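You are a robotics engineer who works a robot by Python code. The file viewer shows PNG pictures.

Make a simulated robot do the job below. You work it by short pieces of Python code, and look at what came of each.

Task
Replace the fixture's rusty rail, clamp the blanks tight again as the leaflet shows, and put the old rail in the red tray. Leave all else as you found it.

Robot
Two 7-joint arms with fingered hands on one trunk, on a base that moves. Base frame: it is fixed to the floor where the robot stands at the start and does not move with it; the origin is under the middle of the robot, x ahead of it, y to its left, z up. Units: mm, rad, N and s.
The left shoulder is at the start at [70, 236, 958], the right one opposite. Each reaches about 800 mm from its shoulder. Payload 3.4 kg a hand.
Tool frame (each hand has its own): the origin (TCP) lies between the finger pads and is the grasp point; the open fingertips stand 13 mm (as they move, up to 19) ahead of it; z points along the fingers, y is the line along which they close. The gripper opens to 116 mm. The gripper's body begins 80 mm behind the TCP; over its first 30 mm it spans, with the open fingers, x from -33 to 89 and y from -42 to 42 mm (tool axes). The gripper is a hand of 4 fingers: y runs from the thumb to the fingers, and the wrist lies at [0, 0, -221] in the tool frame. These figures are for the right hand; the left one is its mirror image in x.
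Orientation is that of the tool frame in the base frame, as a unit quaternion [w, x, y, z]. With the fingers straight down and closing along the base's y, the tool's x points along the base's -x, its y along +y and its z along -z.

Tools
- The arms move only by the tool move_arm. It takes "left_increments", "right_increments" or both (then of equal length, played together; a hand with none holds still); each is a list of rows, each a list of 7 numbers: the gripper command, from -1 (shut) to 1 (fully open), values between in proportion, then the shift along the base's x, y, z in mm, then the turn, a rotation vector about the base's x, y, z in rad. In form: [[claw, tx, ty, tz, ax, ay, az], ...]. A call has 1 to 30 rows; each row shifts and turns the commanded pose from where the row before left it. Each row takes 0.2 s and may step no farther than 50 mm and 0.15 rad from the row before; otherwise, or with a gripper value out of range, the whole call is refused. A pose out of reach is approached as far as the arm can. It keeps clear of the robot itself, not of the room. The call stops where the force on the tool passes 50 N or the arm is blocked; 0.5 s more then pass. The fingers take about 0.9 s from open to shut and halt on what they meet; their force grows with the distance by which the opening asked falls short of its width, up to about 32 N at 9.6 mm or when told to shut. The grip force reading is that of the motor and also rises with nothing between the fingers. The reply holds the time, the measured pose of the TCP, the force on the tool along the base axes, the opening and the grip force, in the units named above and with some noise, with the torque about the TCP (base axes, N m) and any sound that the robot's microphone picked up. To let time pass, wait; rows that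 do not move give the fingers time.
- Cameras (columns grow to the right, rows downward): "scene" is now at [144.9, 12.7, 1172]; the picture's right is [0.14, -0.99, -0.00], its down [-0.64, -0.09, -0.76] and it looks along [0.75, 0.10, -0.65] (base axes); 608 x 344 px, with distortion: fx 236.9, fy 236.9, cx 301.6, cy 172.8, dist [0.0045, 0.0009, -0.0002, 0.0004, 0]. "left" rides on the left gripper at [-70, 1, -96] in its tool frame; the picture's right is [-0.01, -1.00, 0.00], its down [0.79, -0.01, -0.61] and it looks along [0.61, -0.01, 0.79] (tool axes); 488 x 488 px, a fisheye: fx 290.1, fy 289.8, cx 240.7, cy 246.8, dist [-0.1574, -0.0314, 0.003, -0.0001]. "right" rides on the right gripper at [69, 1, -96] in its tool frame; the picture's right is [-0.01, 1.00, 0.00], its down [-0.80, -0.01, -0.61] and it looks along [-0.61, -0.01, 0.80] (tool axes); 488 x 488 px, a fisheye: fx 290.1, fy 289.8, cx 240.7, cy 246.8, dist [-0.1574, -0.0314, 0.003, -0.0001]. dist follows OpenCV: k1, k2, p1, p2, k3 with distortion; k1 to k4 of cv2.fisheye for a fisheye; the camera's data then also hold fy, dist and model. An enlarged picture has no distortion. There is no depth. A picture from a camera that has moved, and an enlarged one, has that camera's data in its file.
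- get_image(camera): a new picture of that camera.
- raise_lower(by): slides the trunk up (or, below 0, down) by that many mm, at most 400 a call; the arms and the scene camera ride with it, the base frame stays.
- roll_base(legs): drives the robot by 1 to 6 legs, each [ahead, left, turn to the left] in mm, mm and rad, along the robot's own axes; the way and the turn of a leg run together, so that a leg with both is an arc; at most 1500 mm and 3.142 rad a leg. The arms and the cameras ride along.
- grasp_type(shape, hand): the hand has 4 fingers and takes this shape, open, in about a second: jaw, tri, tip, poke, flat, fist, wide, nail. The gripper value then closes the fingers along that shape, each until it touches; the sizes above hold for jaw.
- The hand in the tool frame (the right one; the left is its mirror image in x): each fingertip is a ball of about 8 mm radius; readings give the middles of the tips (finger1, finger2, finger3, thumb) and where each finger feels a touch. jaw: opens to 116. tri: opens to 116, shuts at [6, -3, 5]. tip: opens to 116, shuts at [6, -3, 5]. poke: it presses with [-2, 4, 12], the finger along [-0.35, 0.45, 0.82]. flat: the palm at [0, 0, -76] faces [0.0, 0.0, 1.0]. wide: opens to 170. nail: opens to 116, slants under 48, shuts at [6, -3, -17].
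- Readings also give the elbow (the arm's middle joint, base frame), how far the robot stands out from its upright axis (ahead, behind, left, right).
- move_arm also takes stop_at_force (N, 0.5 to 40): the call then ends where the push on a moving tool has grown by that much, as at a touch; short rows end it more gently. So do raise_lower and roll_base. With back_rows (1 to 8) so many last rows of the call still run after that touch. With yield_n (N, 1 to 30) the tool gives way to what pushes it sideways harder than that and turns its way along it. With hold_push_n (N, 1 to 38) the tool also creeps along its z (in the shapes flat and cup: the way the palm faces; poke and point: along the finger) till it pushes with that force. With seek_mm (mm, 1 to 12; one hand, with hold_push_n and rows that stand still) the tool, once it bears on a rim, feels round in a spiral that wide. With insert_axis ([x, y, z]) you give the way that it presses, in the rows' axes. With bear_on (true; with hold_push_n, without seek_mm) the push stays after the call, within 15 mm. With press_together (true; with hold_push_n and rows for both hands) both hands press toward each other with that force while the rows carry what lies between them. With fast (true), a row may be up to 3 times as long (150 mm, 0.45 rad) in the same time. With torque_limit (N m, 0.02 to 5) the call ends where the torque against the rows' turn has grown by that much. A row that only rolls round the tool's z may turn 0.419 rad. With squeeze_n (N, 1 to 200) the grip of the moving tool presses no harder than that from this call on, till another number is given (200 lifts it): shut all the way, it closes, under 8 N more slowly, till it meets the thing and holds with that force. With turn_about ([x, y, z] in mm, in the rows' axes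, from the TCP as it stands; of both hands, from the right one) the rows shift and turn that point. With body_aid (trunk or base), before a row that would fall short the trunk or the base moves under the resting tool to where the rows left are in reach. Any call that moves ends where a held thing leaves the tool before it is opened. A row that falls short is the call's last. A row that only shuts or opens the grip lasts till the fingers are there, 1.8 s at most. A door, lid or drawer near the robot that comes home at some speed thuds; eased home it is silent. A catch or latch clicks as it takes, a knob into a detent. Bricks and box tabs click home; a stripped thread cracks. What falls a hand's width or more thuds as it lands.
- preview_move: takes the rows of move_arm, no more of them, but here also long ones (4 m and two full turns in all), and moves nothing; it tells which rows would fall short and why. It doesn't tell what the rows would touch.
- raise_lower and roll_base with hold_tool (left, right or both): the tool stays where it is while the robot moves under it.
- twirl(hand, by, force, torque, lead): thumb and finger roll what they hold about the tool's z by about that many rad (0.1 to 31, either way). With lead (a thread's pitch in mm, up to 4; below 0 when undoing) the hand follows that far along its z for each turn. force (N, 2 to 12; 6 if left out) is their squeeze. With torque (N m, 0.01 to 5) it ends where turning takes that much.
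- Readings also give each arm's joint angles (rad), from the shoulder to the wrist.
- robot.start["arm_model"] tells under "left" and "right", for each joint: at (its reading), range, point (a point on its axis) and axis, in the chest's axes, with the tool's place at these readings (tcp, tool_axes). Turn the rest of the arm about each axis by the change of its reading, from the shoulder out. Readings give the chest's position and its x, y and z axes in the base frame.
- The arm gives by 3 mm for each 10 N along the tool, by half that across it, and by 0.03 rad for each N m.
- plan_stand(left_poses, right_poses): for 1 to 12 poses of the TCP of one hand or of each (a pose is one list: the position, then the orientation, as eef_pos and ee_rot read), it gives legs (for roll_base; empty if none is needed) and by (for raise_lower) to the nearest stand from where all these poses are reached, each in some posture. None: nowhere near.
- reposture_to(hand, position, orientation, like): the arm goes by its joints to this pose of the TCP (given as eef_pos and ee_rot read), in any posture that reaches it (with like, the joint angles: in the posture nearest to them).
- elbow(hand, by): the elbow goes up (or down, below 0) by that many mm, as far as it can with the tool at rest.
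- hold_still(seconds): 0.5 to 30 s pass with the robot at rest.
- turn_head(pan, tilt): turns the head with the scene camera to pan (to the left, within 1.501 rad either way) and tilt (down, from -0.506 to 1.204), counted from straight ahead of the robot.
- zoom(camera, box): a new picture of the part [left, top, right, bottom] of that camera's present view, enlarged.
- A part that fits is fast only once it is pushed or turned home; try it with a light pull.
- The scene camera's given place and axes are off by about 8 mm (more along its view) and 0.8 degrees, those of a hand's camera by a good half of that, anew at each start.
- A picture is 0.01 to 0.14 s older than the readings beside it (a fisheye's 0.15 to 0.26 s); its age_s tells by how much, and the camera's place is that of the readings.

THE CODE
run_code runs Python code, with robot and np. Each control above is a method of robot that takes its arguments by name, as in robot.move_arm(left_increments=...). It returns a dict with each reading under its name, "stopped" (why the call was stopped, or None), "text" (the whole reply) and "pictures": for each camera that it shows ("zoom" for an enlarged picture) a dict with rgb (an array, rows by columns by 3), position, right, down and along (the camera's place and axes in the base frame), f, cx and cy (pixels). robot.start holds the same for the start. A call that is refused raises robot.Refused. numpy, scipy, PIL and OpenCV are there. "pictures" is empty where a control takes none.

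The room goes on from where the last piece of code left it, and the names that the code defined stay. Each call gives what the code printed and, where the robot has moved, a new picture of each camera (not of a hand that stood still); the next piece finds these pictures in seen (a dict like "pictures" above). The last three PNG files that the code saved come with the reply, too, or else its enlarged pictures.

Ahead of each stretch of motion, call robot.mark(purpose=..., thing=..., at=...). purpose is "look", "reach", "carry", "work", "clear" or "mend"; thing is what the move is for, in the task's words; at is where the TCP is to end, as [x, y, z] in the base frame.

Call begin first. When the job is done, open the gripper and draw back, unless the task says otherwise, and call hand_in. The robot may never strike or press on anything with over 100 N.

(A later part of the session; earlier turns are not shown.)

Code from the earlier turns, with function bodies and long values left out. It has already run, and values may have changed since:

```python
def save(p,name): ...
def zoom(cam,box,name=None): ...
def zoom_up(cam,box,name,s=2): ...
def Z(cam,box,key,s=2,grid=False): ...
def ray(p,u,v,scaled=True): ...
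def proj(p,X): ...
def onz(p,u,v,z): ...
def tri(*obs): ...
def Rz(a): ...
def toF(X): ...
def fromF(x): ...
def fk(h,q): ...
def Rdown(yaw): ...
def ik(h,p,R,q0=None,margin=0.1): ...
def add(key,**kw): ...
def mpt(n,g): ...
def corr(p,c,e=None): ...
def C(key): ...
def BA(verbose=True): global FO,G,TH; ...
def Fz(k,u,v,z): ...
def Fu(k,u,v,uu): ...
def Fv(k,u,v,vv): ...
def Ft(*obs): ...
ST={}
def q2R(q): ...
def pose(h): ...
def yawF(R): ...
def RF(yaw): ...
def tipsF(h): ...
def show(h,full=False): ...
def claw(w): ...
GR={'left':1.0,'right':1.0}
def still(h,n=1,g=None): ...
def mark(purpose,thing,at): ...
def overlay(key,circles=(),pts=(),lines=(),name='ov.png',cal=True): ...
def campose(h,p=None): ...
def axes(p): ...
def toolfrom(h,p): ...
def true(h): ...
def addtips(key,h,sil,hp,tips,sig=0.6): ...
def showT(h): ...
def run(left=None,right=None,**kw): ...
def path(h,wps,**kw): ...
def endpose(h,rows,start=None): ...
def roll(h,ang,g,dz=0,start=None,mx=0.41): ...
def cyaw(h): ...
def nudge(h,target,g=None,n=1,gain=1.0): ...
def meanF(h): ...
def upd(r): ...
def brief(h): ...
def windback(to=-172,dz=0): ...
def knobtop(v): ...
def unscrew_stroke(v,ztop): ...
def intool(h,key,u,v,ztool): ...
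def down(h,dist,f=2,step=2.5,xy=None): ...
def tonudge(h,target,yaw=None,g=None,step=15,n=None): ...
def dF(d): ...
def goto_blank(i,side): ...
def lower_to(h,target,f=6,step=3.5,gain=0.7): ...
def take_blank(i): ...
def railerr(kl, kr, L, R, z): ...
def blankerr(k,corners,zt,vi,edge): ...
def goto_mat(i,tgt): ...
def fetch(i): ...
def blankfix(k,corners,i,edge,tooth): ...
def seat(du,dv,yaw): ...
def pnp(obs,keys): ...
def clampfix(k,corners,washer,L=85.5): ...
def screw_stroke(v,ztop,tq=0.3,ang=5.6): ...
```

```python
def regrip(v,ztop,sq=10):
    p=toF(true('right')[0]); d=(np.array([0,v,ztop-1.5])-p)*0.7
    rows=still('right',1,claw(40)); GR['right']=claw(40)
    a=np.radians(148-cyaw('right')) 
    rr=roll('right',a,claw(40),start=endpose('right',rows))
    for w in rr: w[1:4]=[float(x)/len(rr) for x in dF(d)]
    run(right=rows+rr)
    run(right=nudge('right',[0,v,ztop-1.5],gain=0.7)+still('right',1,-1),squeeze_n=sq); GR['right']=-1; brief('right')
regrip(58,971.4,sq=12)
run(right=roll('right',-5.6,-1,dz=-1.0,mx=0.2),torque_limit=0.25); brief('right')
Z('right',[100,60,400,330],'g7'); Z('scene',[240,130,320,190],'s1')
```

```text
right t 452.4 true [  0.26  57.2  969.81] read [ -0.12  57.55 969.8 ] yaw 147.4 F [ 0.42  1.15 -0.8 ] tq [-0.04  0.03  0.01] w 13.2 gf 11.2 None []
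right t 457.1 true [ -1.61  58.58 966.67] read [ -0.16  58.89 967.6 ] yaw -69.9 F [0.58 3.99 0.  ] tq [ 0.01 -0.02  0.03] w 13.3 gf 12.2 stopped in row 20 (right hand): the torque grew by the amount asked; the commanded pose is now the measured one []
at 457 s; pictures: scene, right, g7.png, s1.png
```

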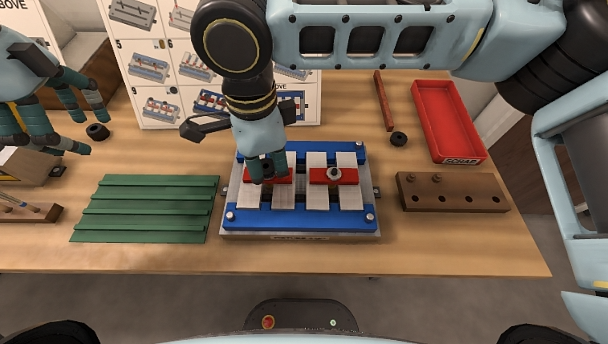

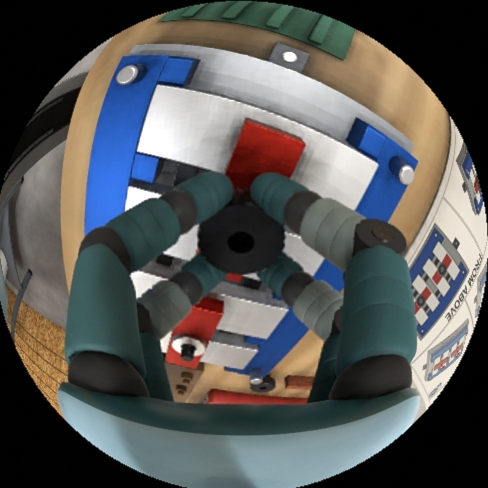

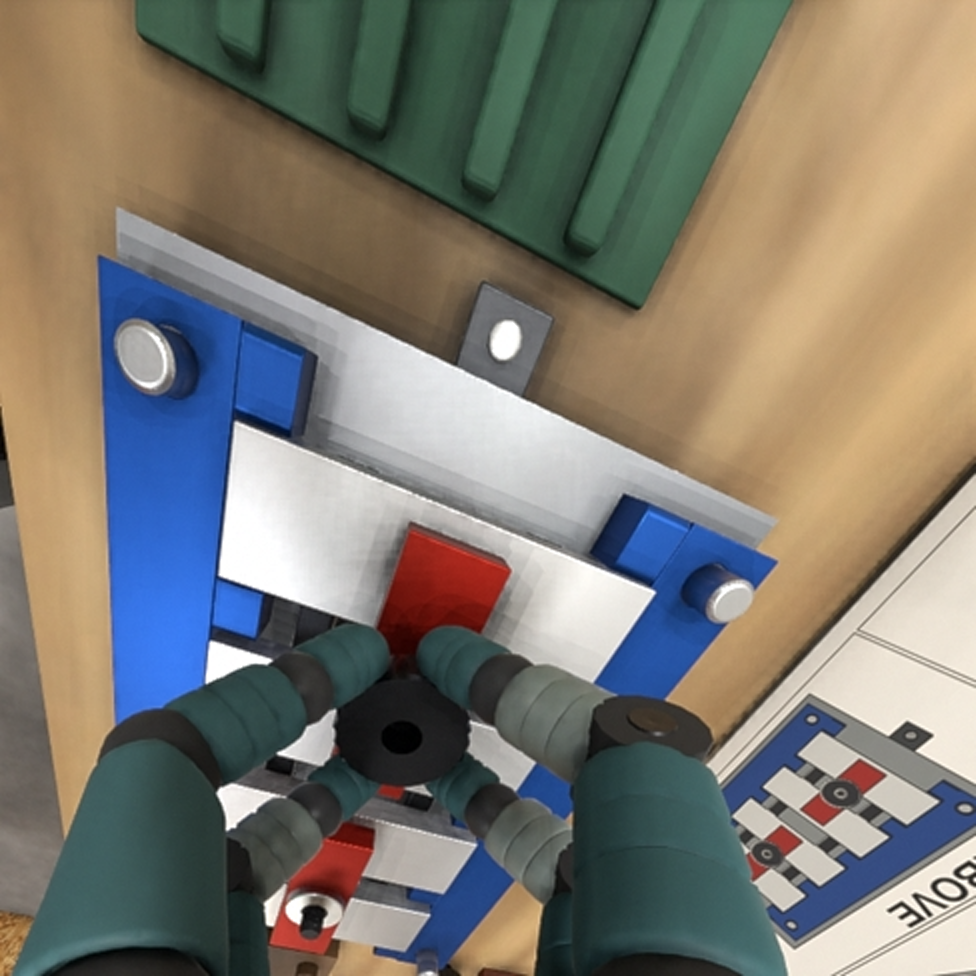

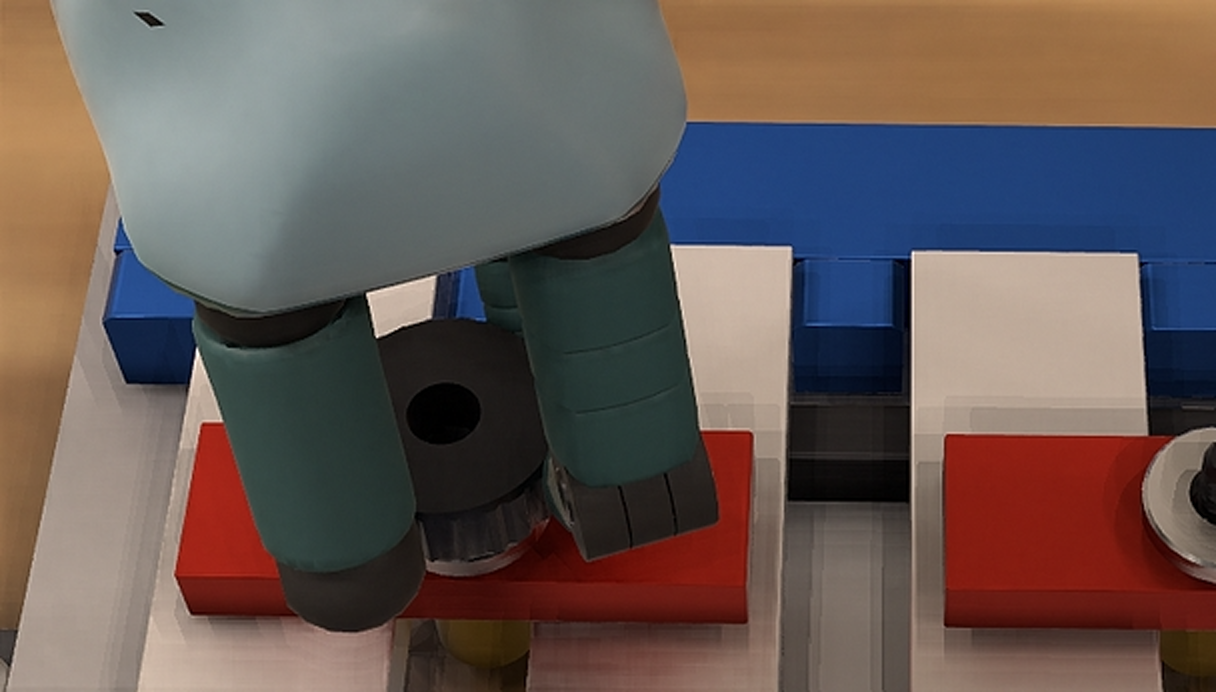

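```python
Z('right',[170,160,310,300],'g6a')
run(right=roll('right',-0.3,-1,mx=0.05)+still('right',2,-1),torque_limit=0.35); brief('right')
Z('right',[170,160,310,300],'g6b'); Z('scene',[240,130,320,190],'s1')
```

```text
right t 459.8 true [ -1.2   58.64 966.8 ] read [ -0.02  59.13 967.5 ] yaw -84.2 F [-0.33 -0.3   0.1 ] tq [-0.    0.05  0.27] w 13.6 gf 12.1 stopped in row 6 (right hand): the torque grew by the amount asked; the commanded pose is now the measured one []
at 460 s; pictures: scene, right, g6a.png, g6b.png, s1.png
```

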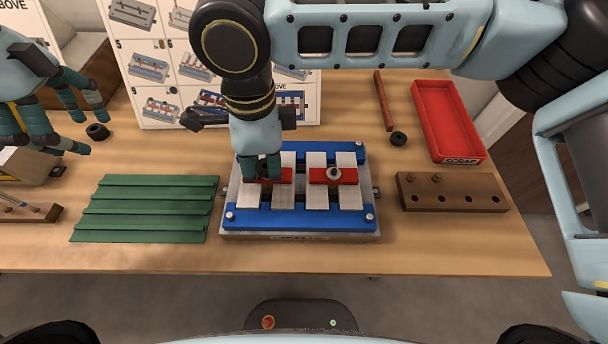

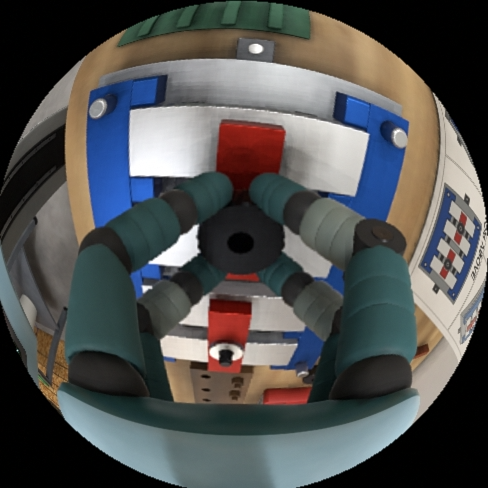

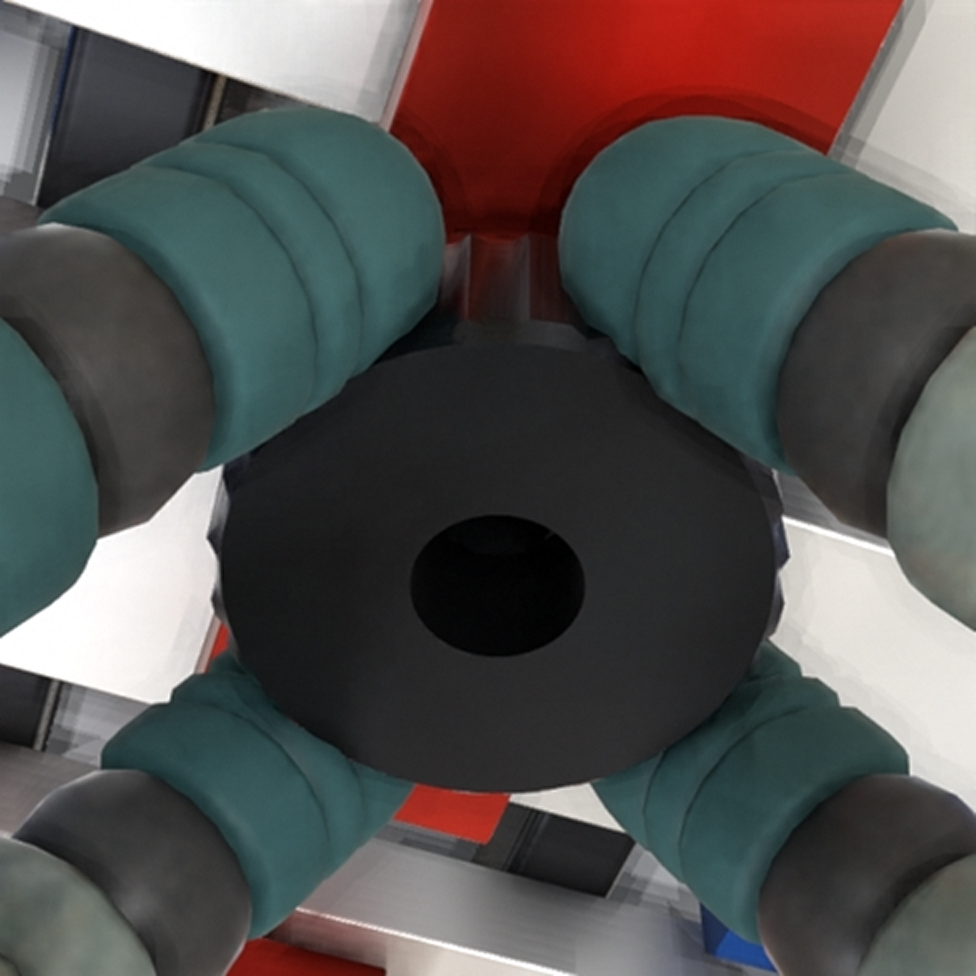

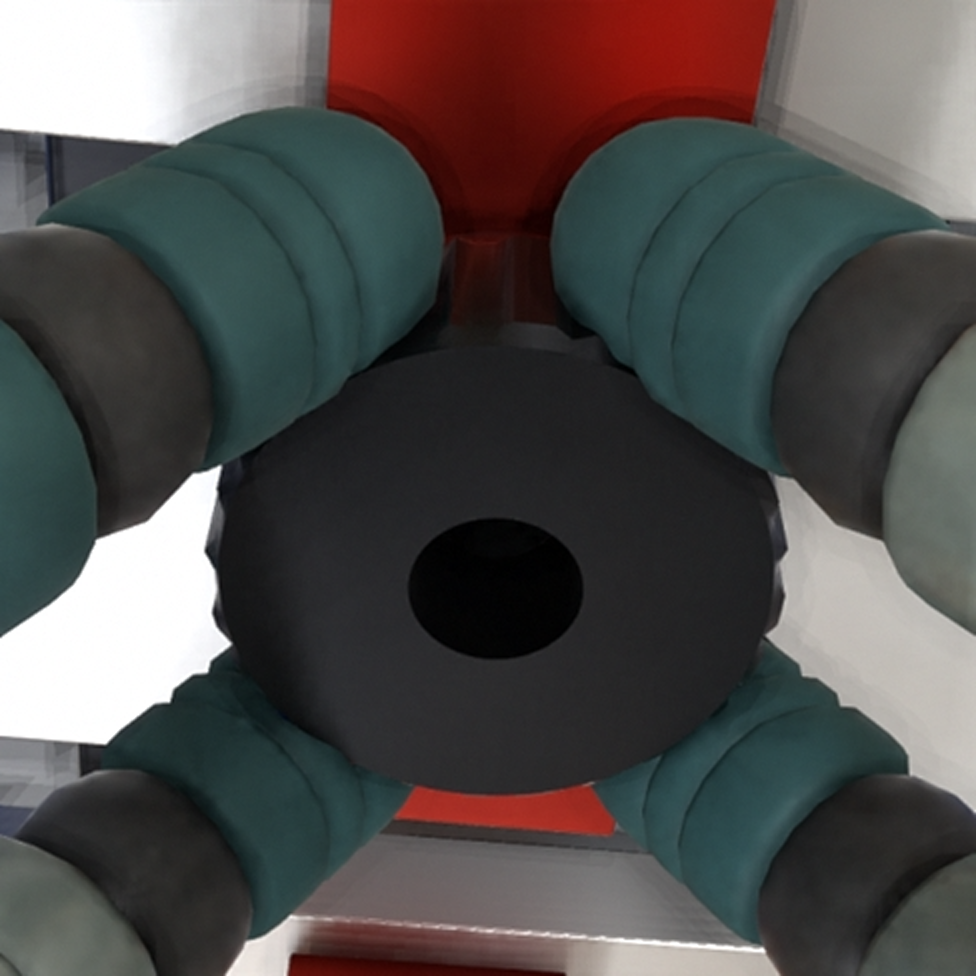

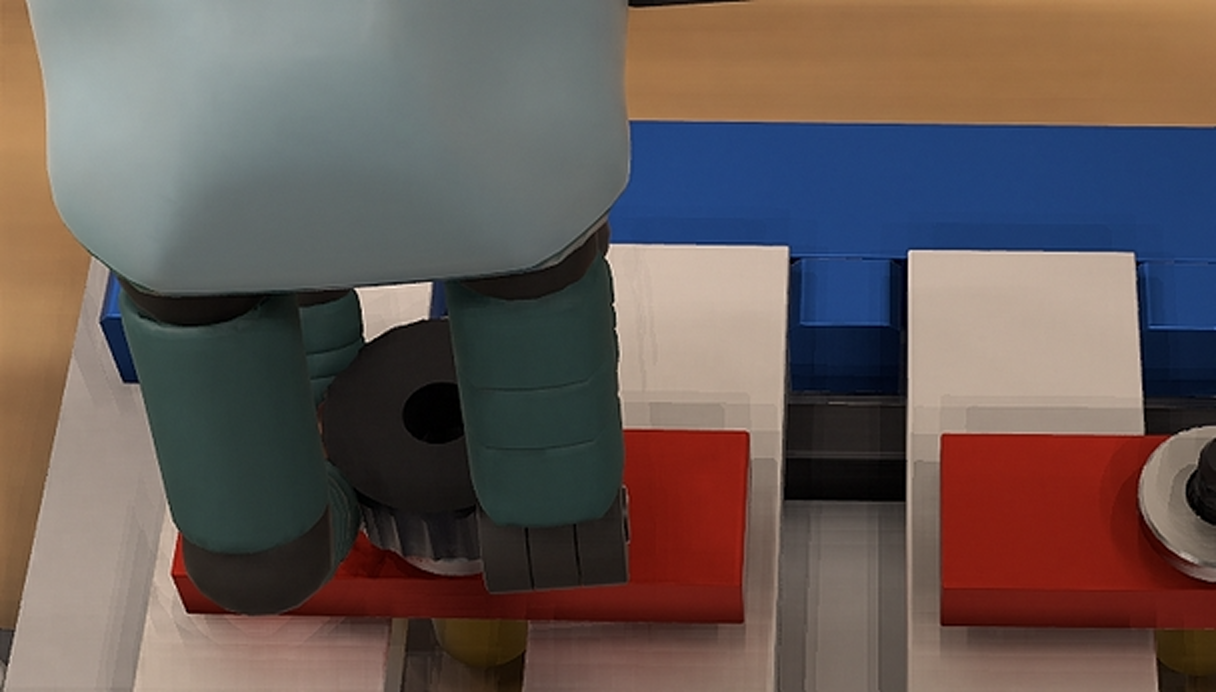

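```python
Z('scene',[370,110,430,160],'s2')
```

```text
at 460 s; pictures: s2.png
```

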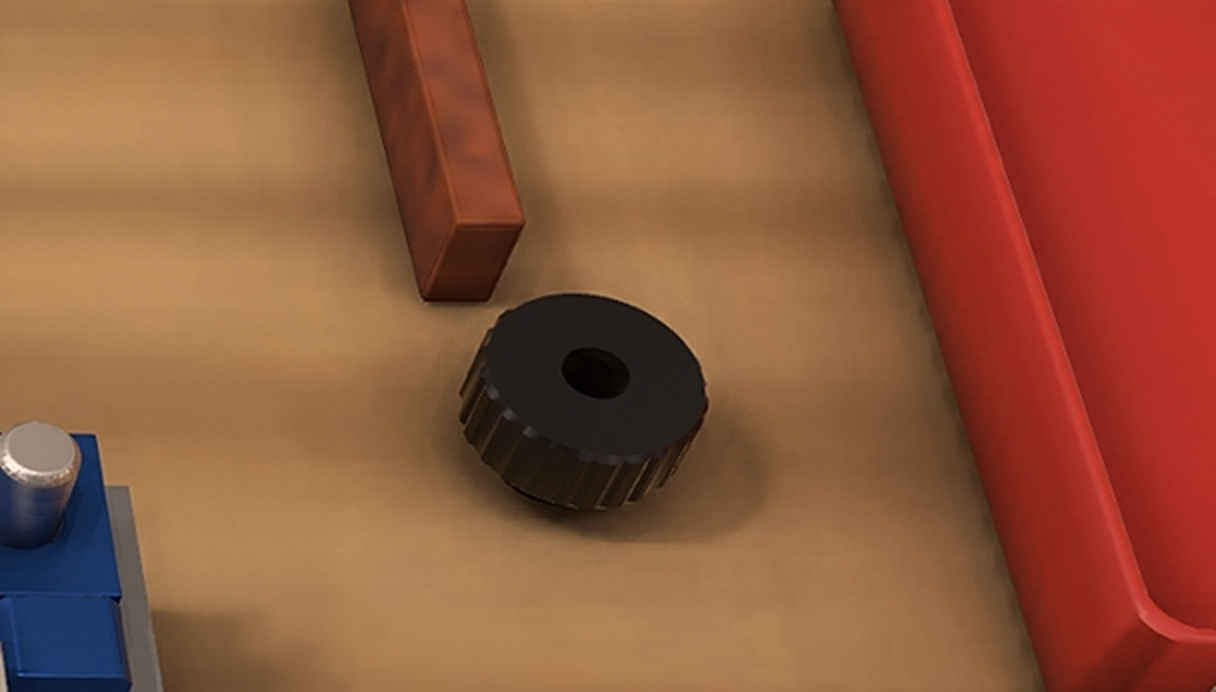

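```python
kb=Fz('s2',596,373,900.6); print(kb, Fz('s2',490,223,898.8))
mark('clear','left knob',[0,58,1005])
rows=still('right',1,claw(42)); GR['right']=claw(42); run(right=rows)
mark('reach','right knob',[129.5,-215.3,899.5])
rows=path('right',[[0,58,1012],[110,-190,1005],[129.5,-215.3,930]],yaw=0,step=45,rs=(0.15,0.9),rad=30)
print(len(rows)); run(right=rows+still('right',2)); brief('right')
Z('right',[140,110,340,310],'g8'); Z('scene',[225,130,386,220],'s1'); print(knobtop(58))
```

```text
[ 127.9  -215.98  900.6 ] [ 161.94 -206.2   898.8 ]
15
right t 464.8 true [ 128.37 -215.96  927.97] read [ 130.36 -215.89  929.8 ] yaw -0.4 F [0.29 0.01 0.18] tq [-0.01 -0.04  0.02] w 43.6 gf 0.0 None []
(970.4, 40.8)
at 465 s; pictures: scene, right, g8.png, s1.png
```

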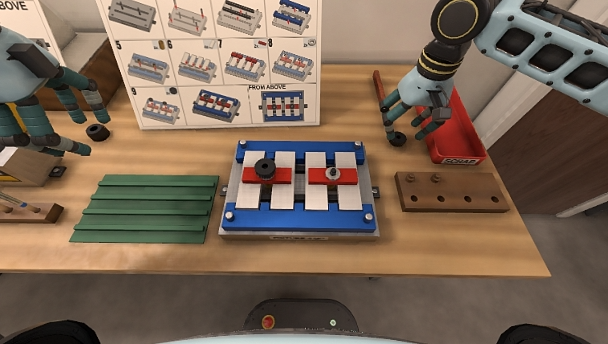

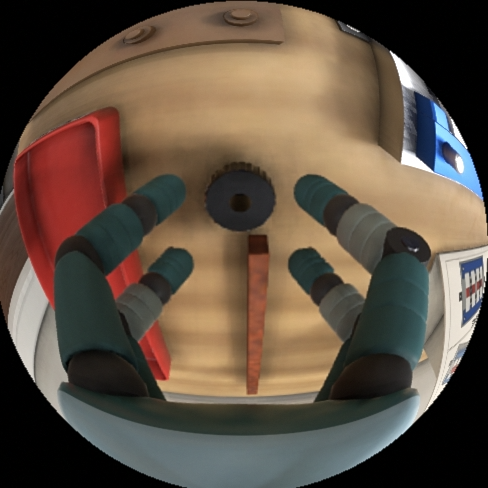

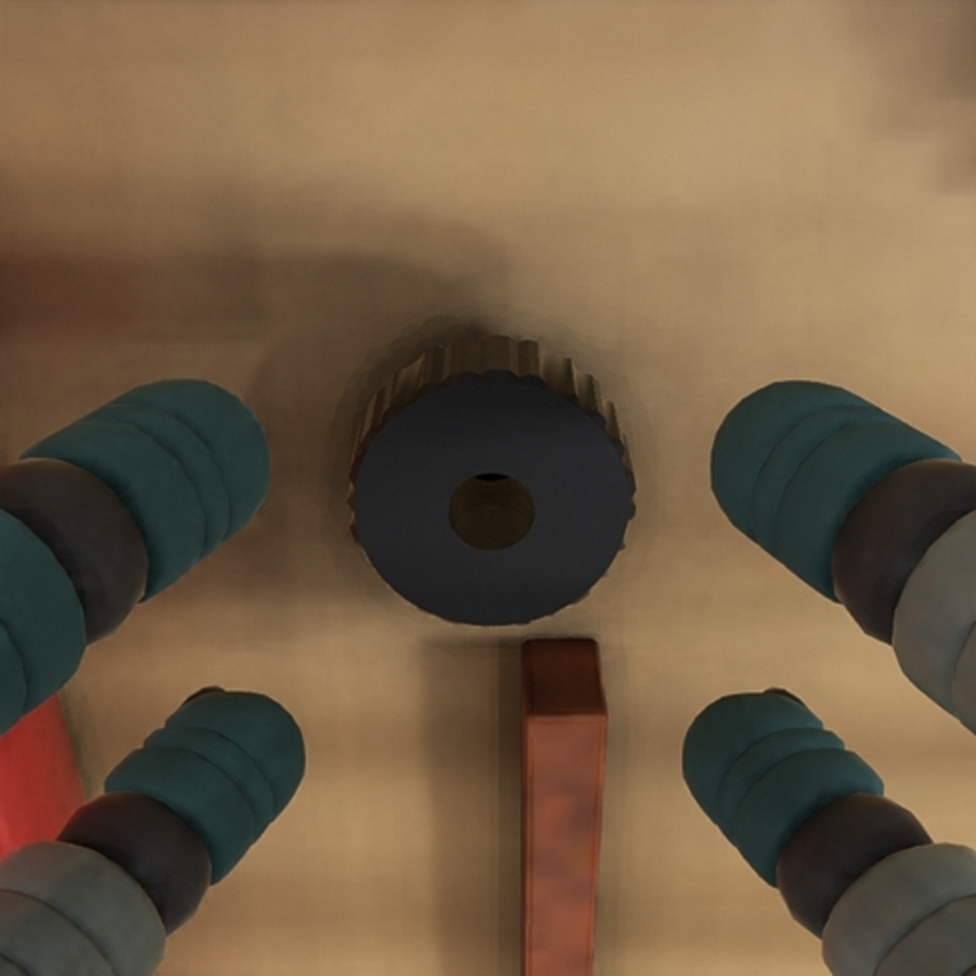

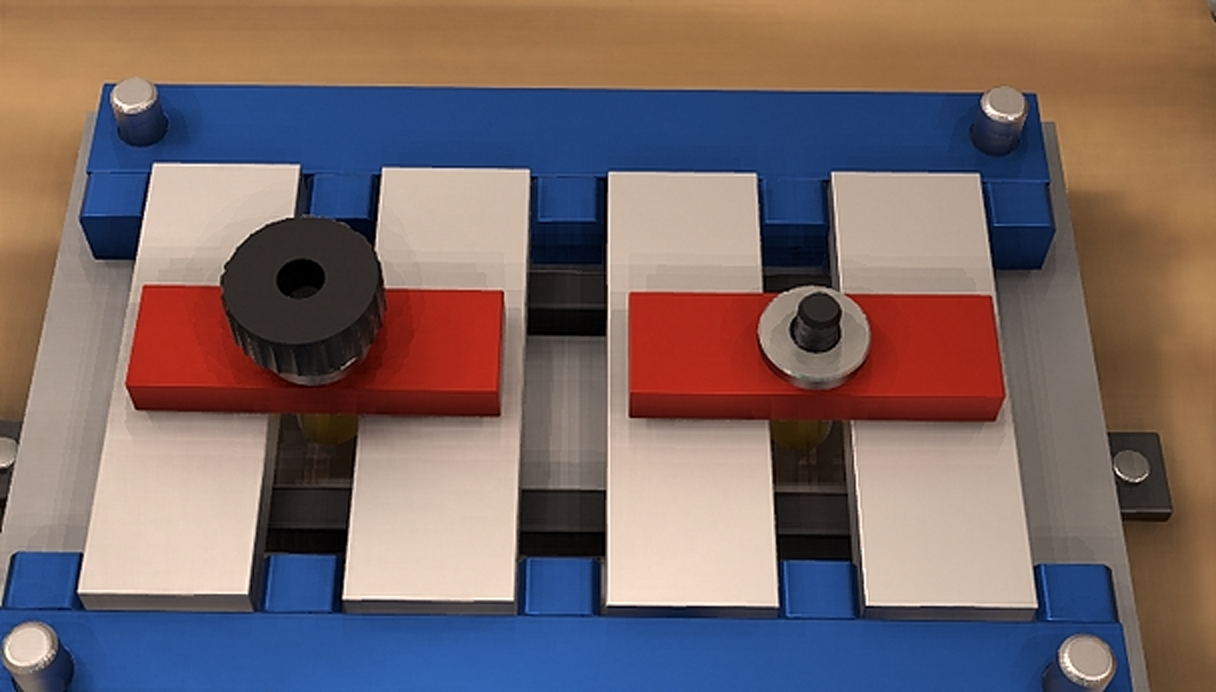

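```python
kb=Fz('g8',491.5,512,900.0); print(kb, np.linalg.norm(Fz('g8',448,512,900)-Fz('g8',535,512,900)))
Z('scene',[120,70,240,135],'l1'); Z('scene',[215,70,335,135],'l2')
```

```text
[ 128.05 -215.66  900.  ] 10.53476268888394
at 465 s; pictures: l1.png, l2.png
```

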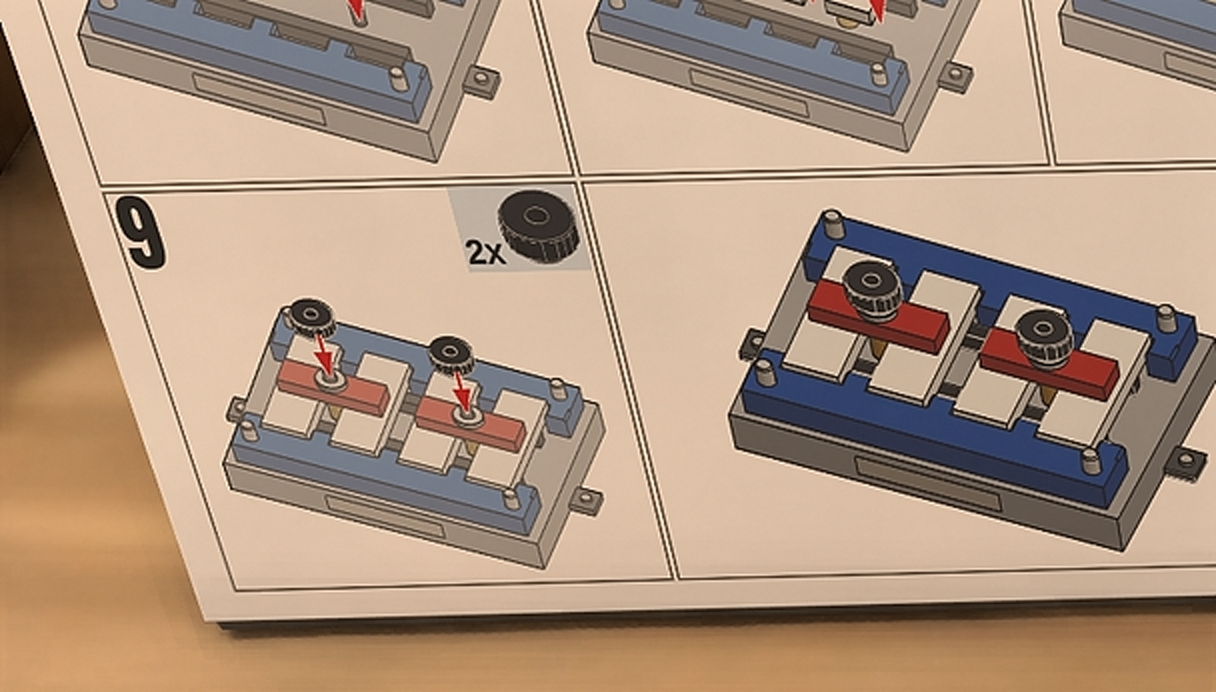

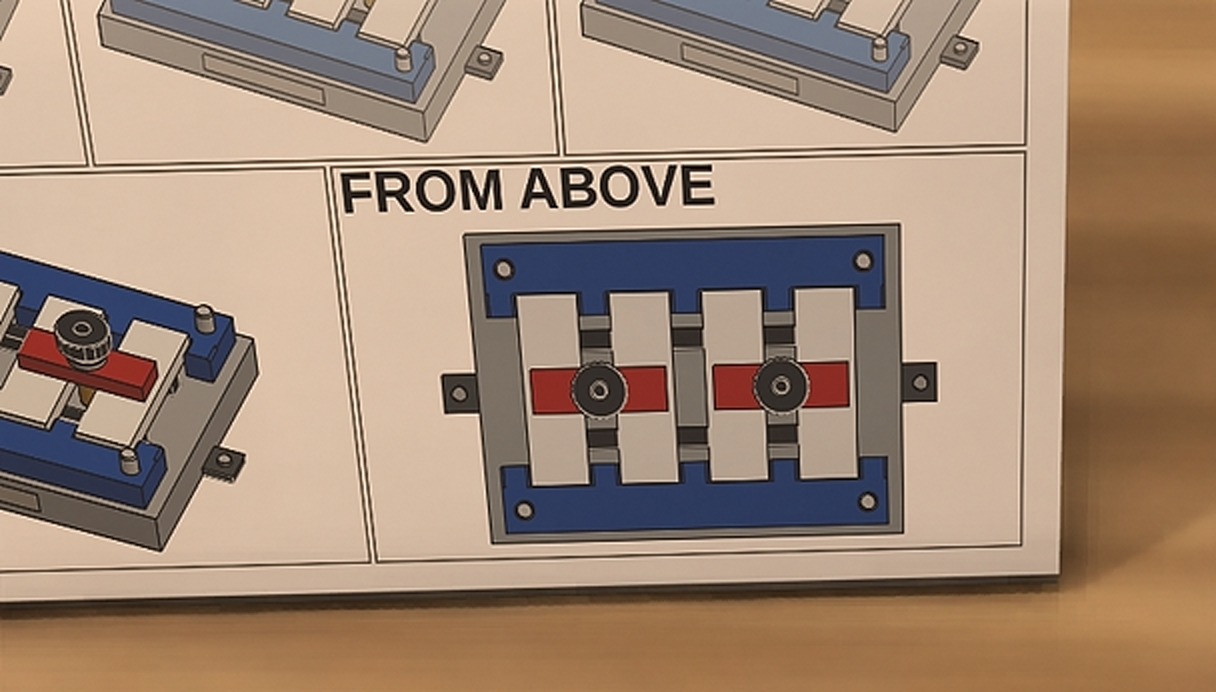

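```python
mark('reach','right knob',[128.2,-215.7,898.5])
run(right=tonudge('right',[128.2,-215.7,898.6],n=5)+still('right',1),stop_at_force=8); brief('right')
```

```text
right t 466.6 true [ 128.12 -217.38  900.99] read [ 129.3  -217.32  900.9 ] yaw -0.5 F [0.28 0.49 0.3 ] tq [0.   0.   0.01] w 43.6 gf 0.1 None []
at 467 s; pictures: scene, right
```

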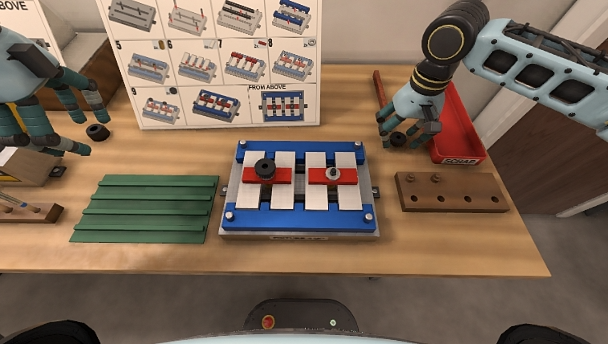

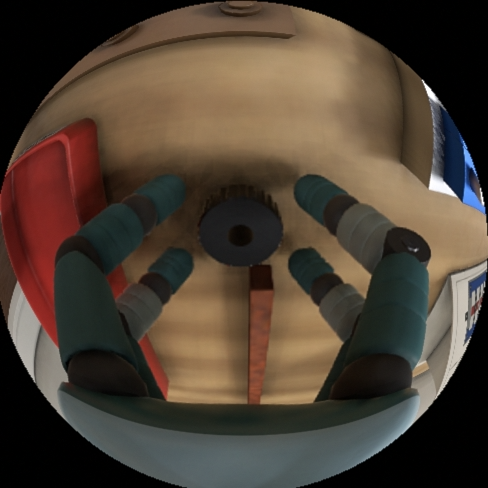

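```python
run(right=nudge('right',[128.2,-215.9,898.6],gain=0.8)+still('right',1,-1)+still('right',1,-1),squeeze_n=10); GR['right']=-1; brief('right')
gz=true('right')[0][2]; print(gz, ST['right_fingertips'], ST.get('right_touch'))
Z('right',[170,160,310,300],'g6')
```

```text
right t 468.5 true [ 128.59 -214.76  897.03] read [ 129.17 -215.7   898.  ] yaw -0.5 F [-0.33 -0.67  0.29] tq [ 0.   -0.01 -0.01] w 16.6 gf 7.2 None []
897.0293593785875 [[18.9, 14.2, 4.5], [-19.5, 15.4, 3.1], [-18.8, -13.6, 4.2], [18.7, -13.4, 3.6]] [[14.4, 9.6, 4.4], [-15.1, 11.0, 4.2], [-14.2, -9.3, 4.3], [14.4, -9.8, 4.5]]
at 469 s; pictures: scene, right, g6.png
```

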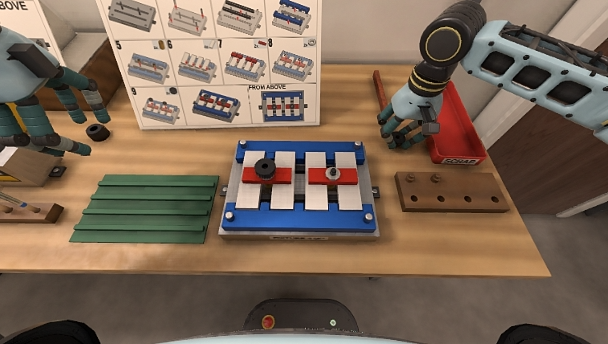

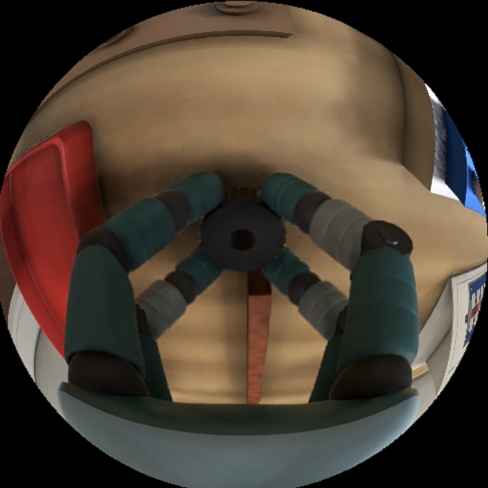

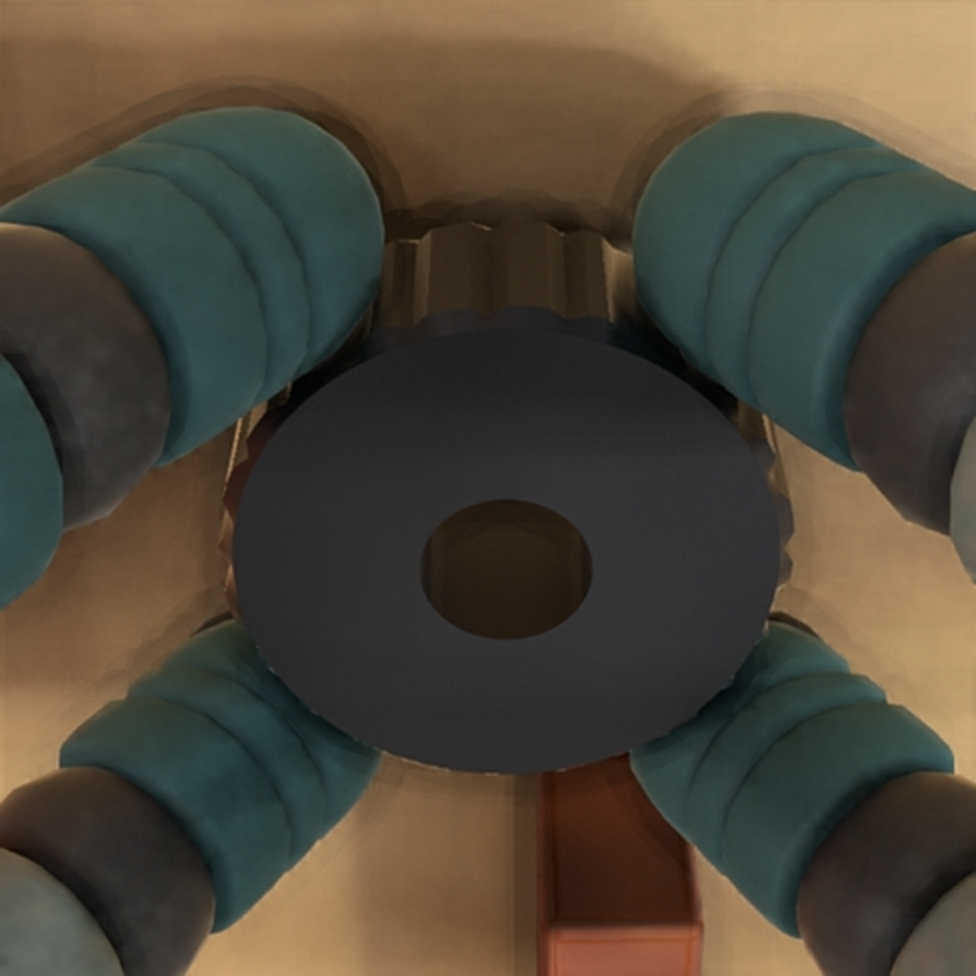

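```python
mark('carry','right knob',[0,-58,975.5])
rows=path('right',[[126,-214,1010],[0,-58,1010],[0,-58,984]],yaw=148,step=40,rs=(0.12,0.92),rad=35)
print(len(rows)); run(right=rows+still('right',2)); brief('right')
Z('right',[100,60,400,330],'g7'); Z('right',[170,160,310,300],'g6'); Z('scene',[260,110,400,210],'s1')
```

```text
24
right t 473.8 true [ -0.67 -58.07 983.62] read [  0.45 -58.1  983.5 ] yaw 147.5 F [ 0.06 -0.   -1.05] tq [0.   0.03 0.02] w 16.2 gf 10.2 None []
at 474 s; pictures: scene, right, g7.png, g6.png, s1.png
```

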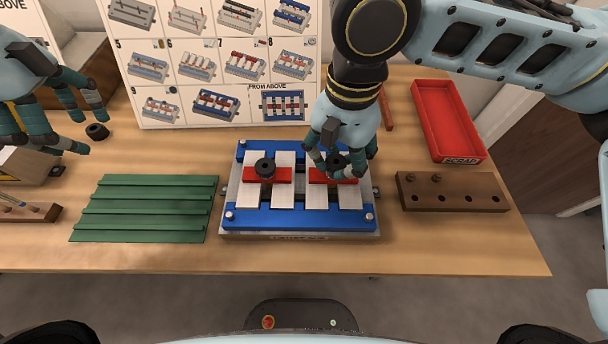

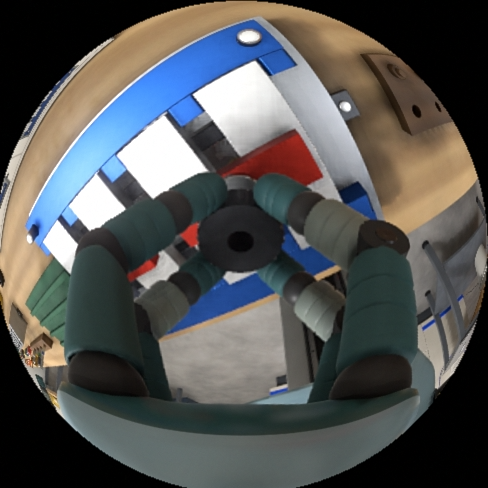

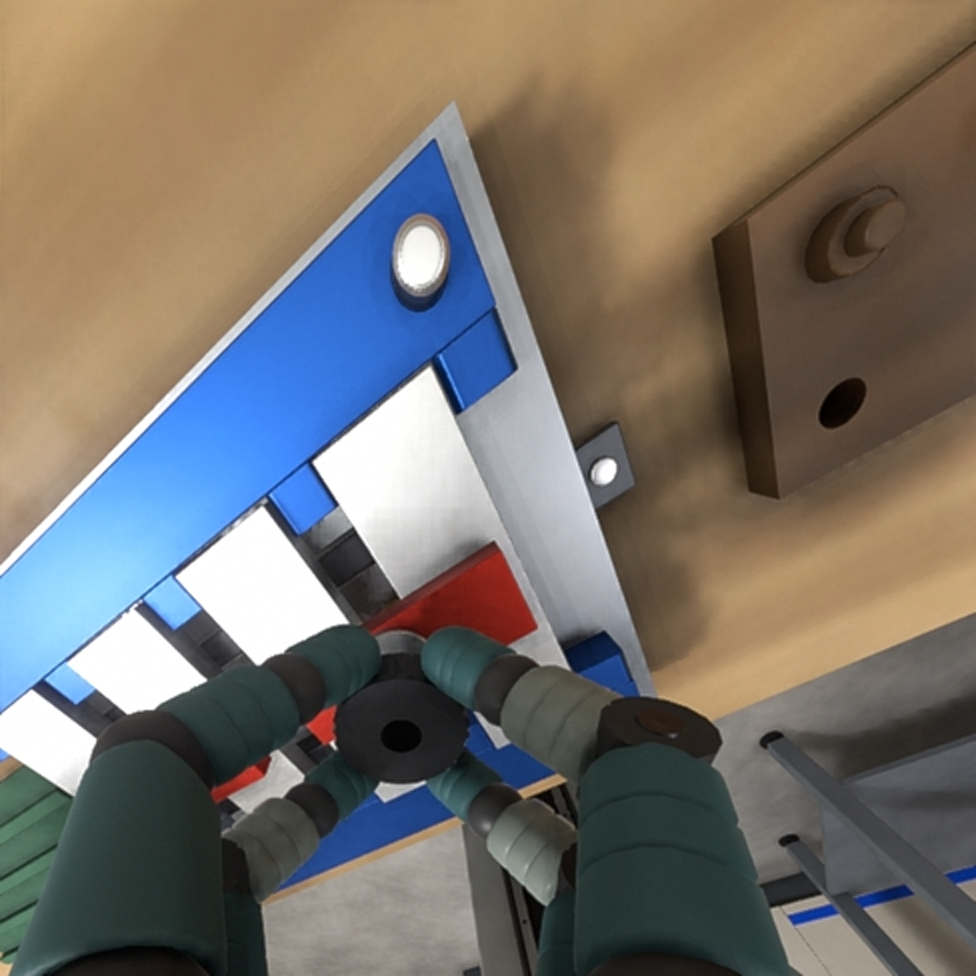

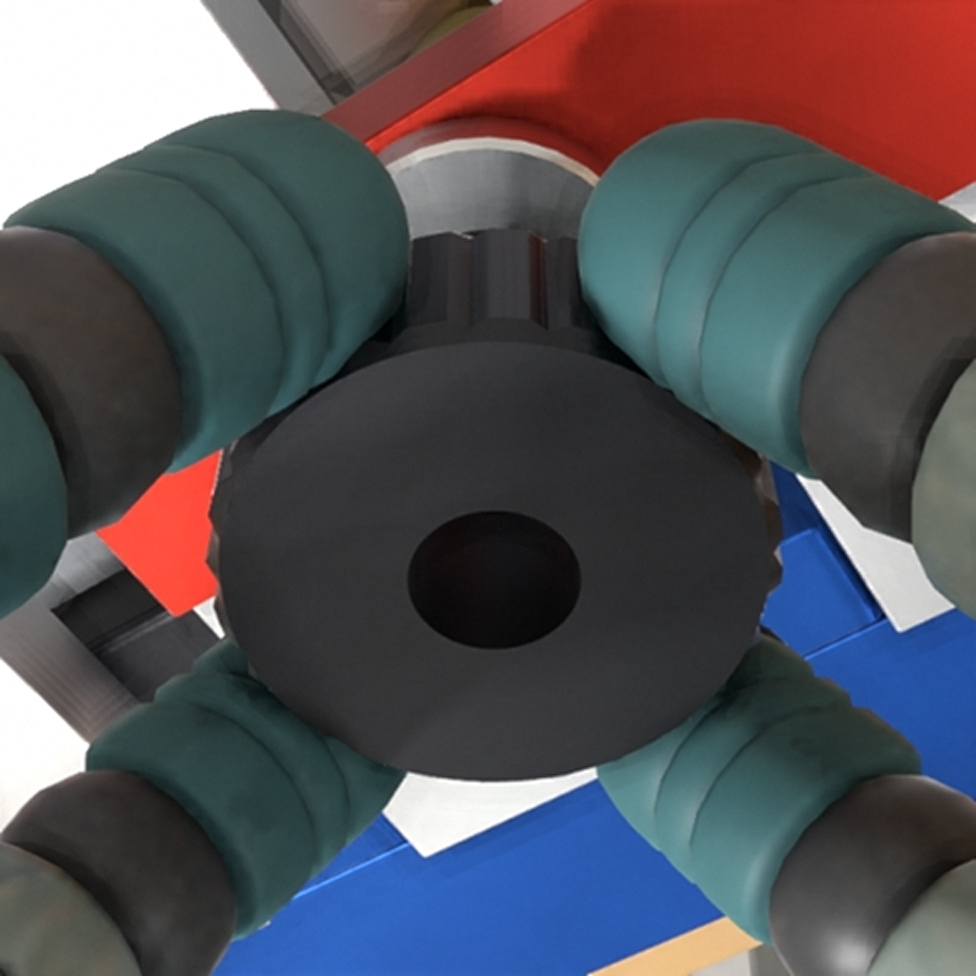

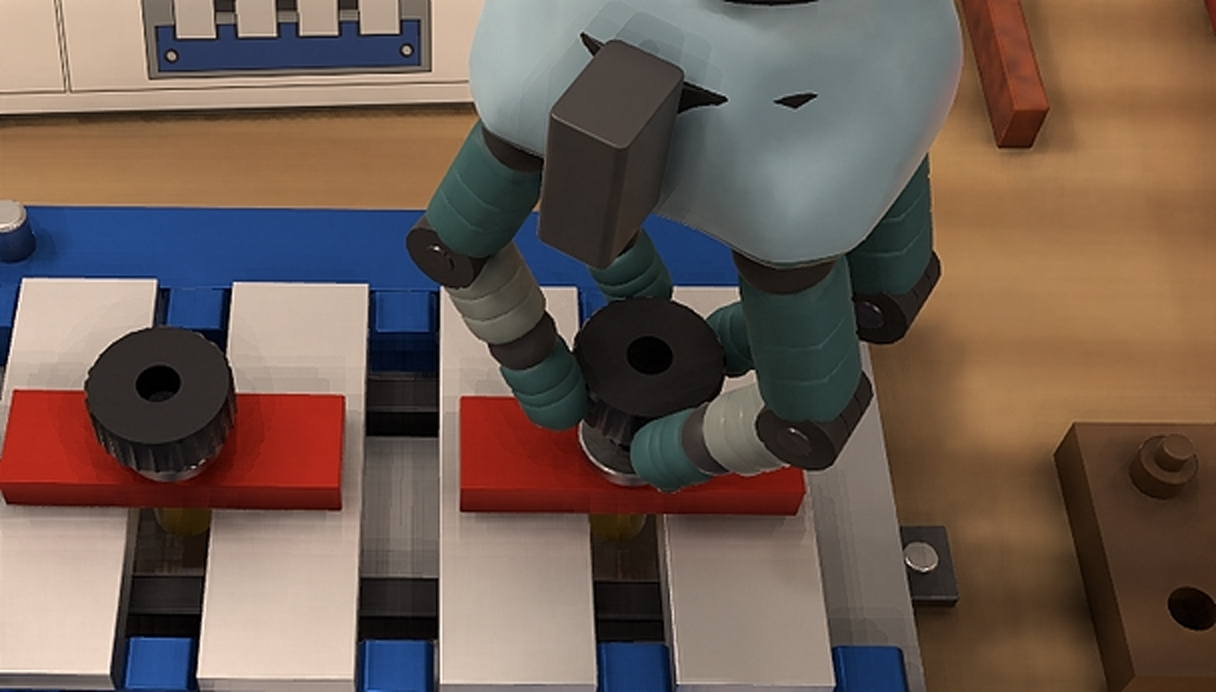

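```python
obs=[('g7',n,np.array(uv,float)) for n,uv in dict(dBR=(421,254),b4BL=(313,461),b4BR=(432,364),b3BL=(174,576),b3BR=(262,504),b2BL=(67,662),b2BR=(136,606),tR=(604,471)).items()]
print('before', Fz('g6',494,580,986))
pnp(obs,['g6','g7'])
for z in (984,985,986,987): print(z, Fz('g6',494,580,z), Fz('s1',649,354,z))
print('left knob',Fz('s1',158,383,970.4))
```

```text
before [ -1.58 -58.46 986.  ]
pnp shift [ 0.51 -0.37  1.38] [ 0.25 -0.65  0.96] rms 0.9238535058592805
984 [ -2.94 -57.08 984.  ] [  0.55 -58.37 984.  ]
985 [ -2.32 -57.48 985.  ] [ -0.16 -58.2  985.  ]
986 [ -1.7  -57.89 986.  ] [ -0.87 -58.02 986.  ]
987 [ -1.08 -58.29 987.  ] [ -1.59 -57.85 987.  ]
left knob [  0.09  58.32 970.4 ]
at 474 s; pictures: none, as the robot has not moved
```

```python
rows=[[-1,*dF([0.6,-0.1,-2]),0,0,0] for _ in range(2)]+[[-1,0,0,-1.5,0,0,0] for _ in range(5)]
run(right=rows,stop_at_force=3); brief('right')
Z('right',[170,160,310,300],'g6b'); Z('scene',[260,110,400,210],'s1')
```

```text
right t 475.7 true [ -0.21 -57.78 976.06] read [  0.53 -58.8  976.7 ] yaw 147.4 F [ 0.12  2.62 -2.4 ] tq [0.06 0.03 0.  ] w 16.0 gf 9.9 stopped in row 7 (right hand): the force on the tool changed by as much as was asked; the commanded pose now lies on the row's line, as far along as the tool got []
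at 476 s; pictures: scene, right, g6b.png, s1.png
```

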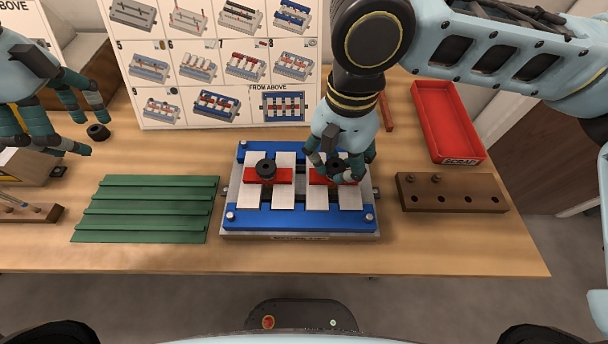

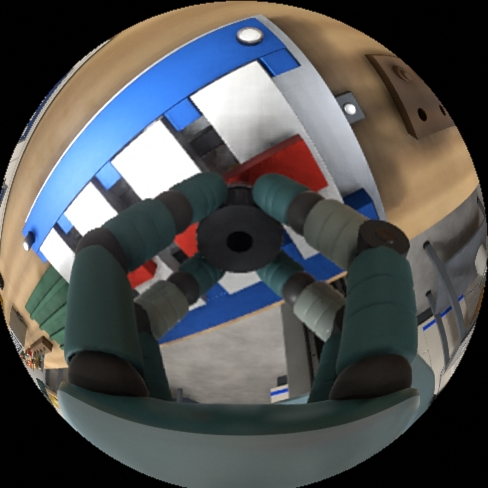

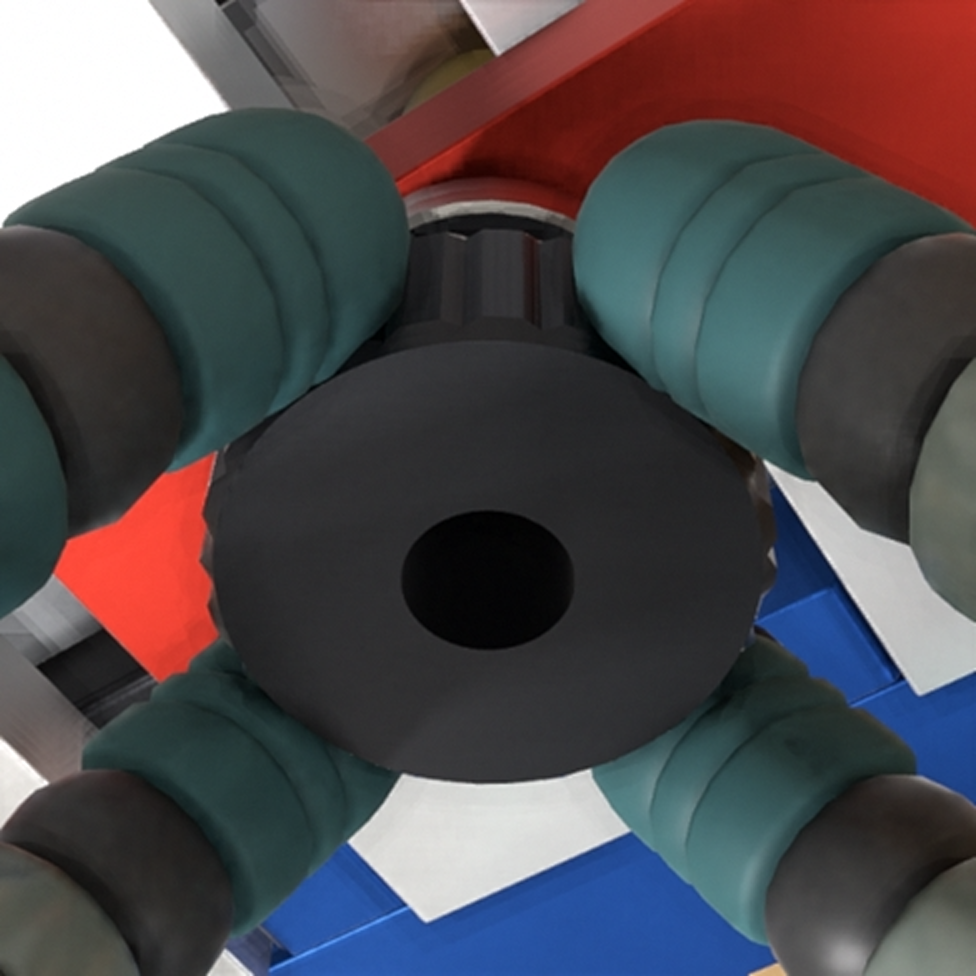

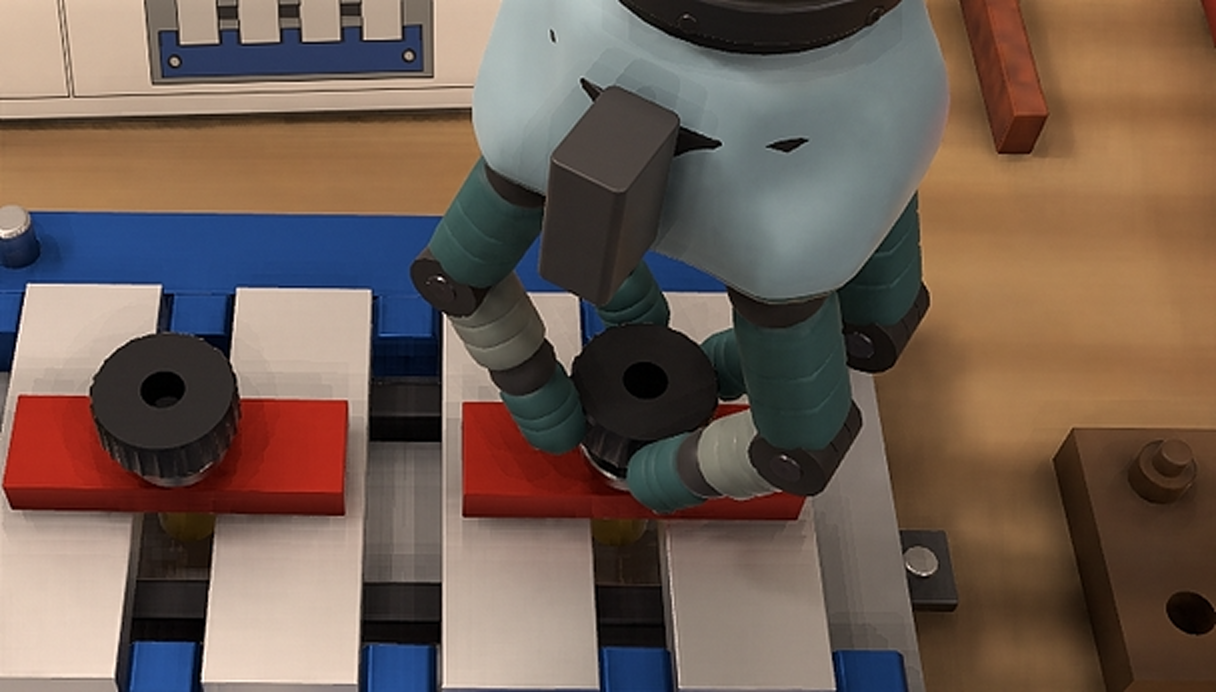

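```python
print(knobtop(-58))
mark('work','right knob',[0,-58,969])
z0=true('right')[0][2]
run(right=roll('right',-5.6,-1)+still('right',2,-1),hold_push_n=2,insert_axis=[0,0,-1]); brief('right')
print(true('right')[0][2]-z0, knobtop(-58))
Z('right',[170,160,310,300],'g6b'); Z('scene',[260,110,400,210],'s1')
```

```text
(976.8, 25.3)
right t 479.1 true [  0.33 -58.14 973.65] read [  0.92 -58.7  974.  ] yaw -173.2 F [-1.22  4.76  0.53] tq [0.01 0.05 0.03] w 15.9 gf 10.1 None []
-2.4079653435193222 (975.4, 29.2)
at 479 s; pictures: scene, right, g6b.png, s1.png
```

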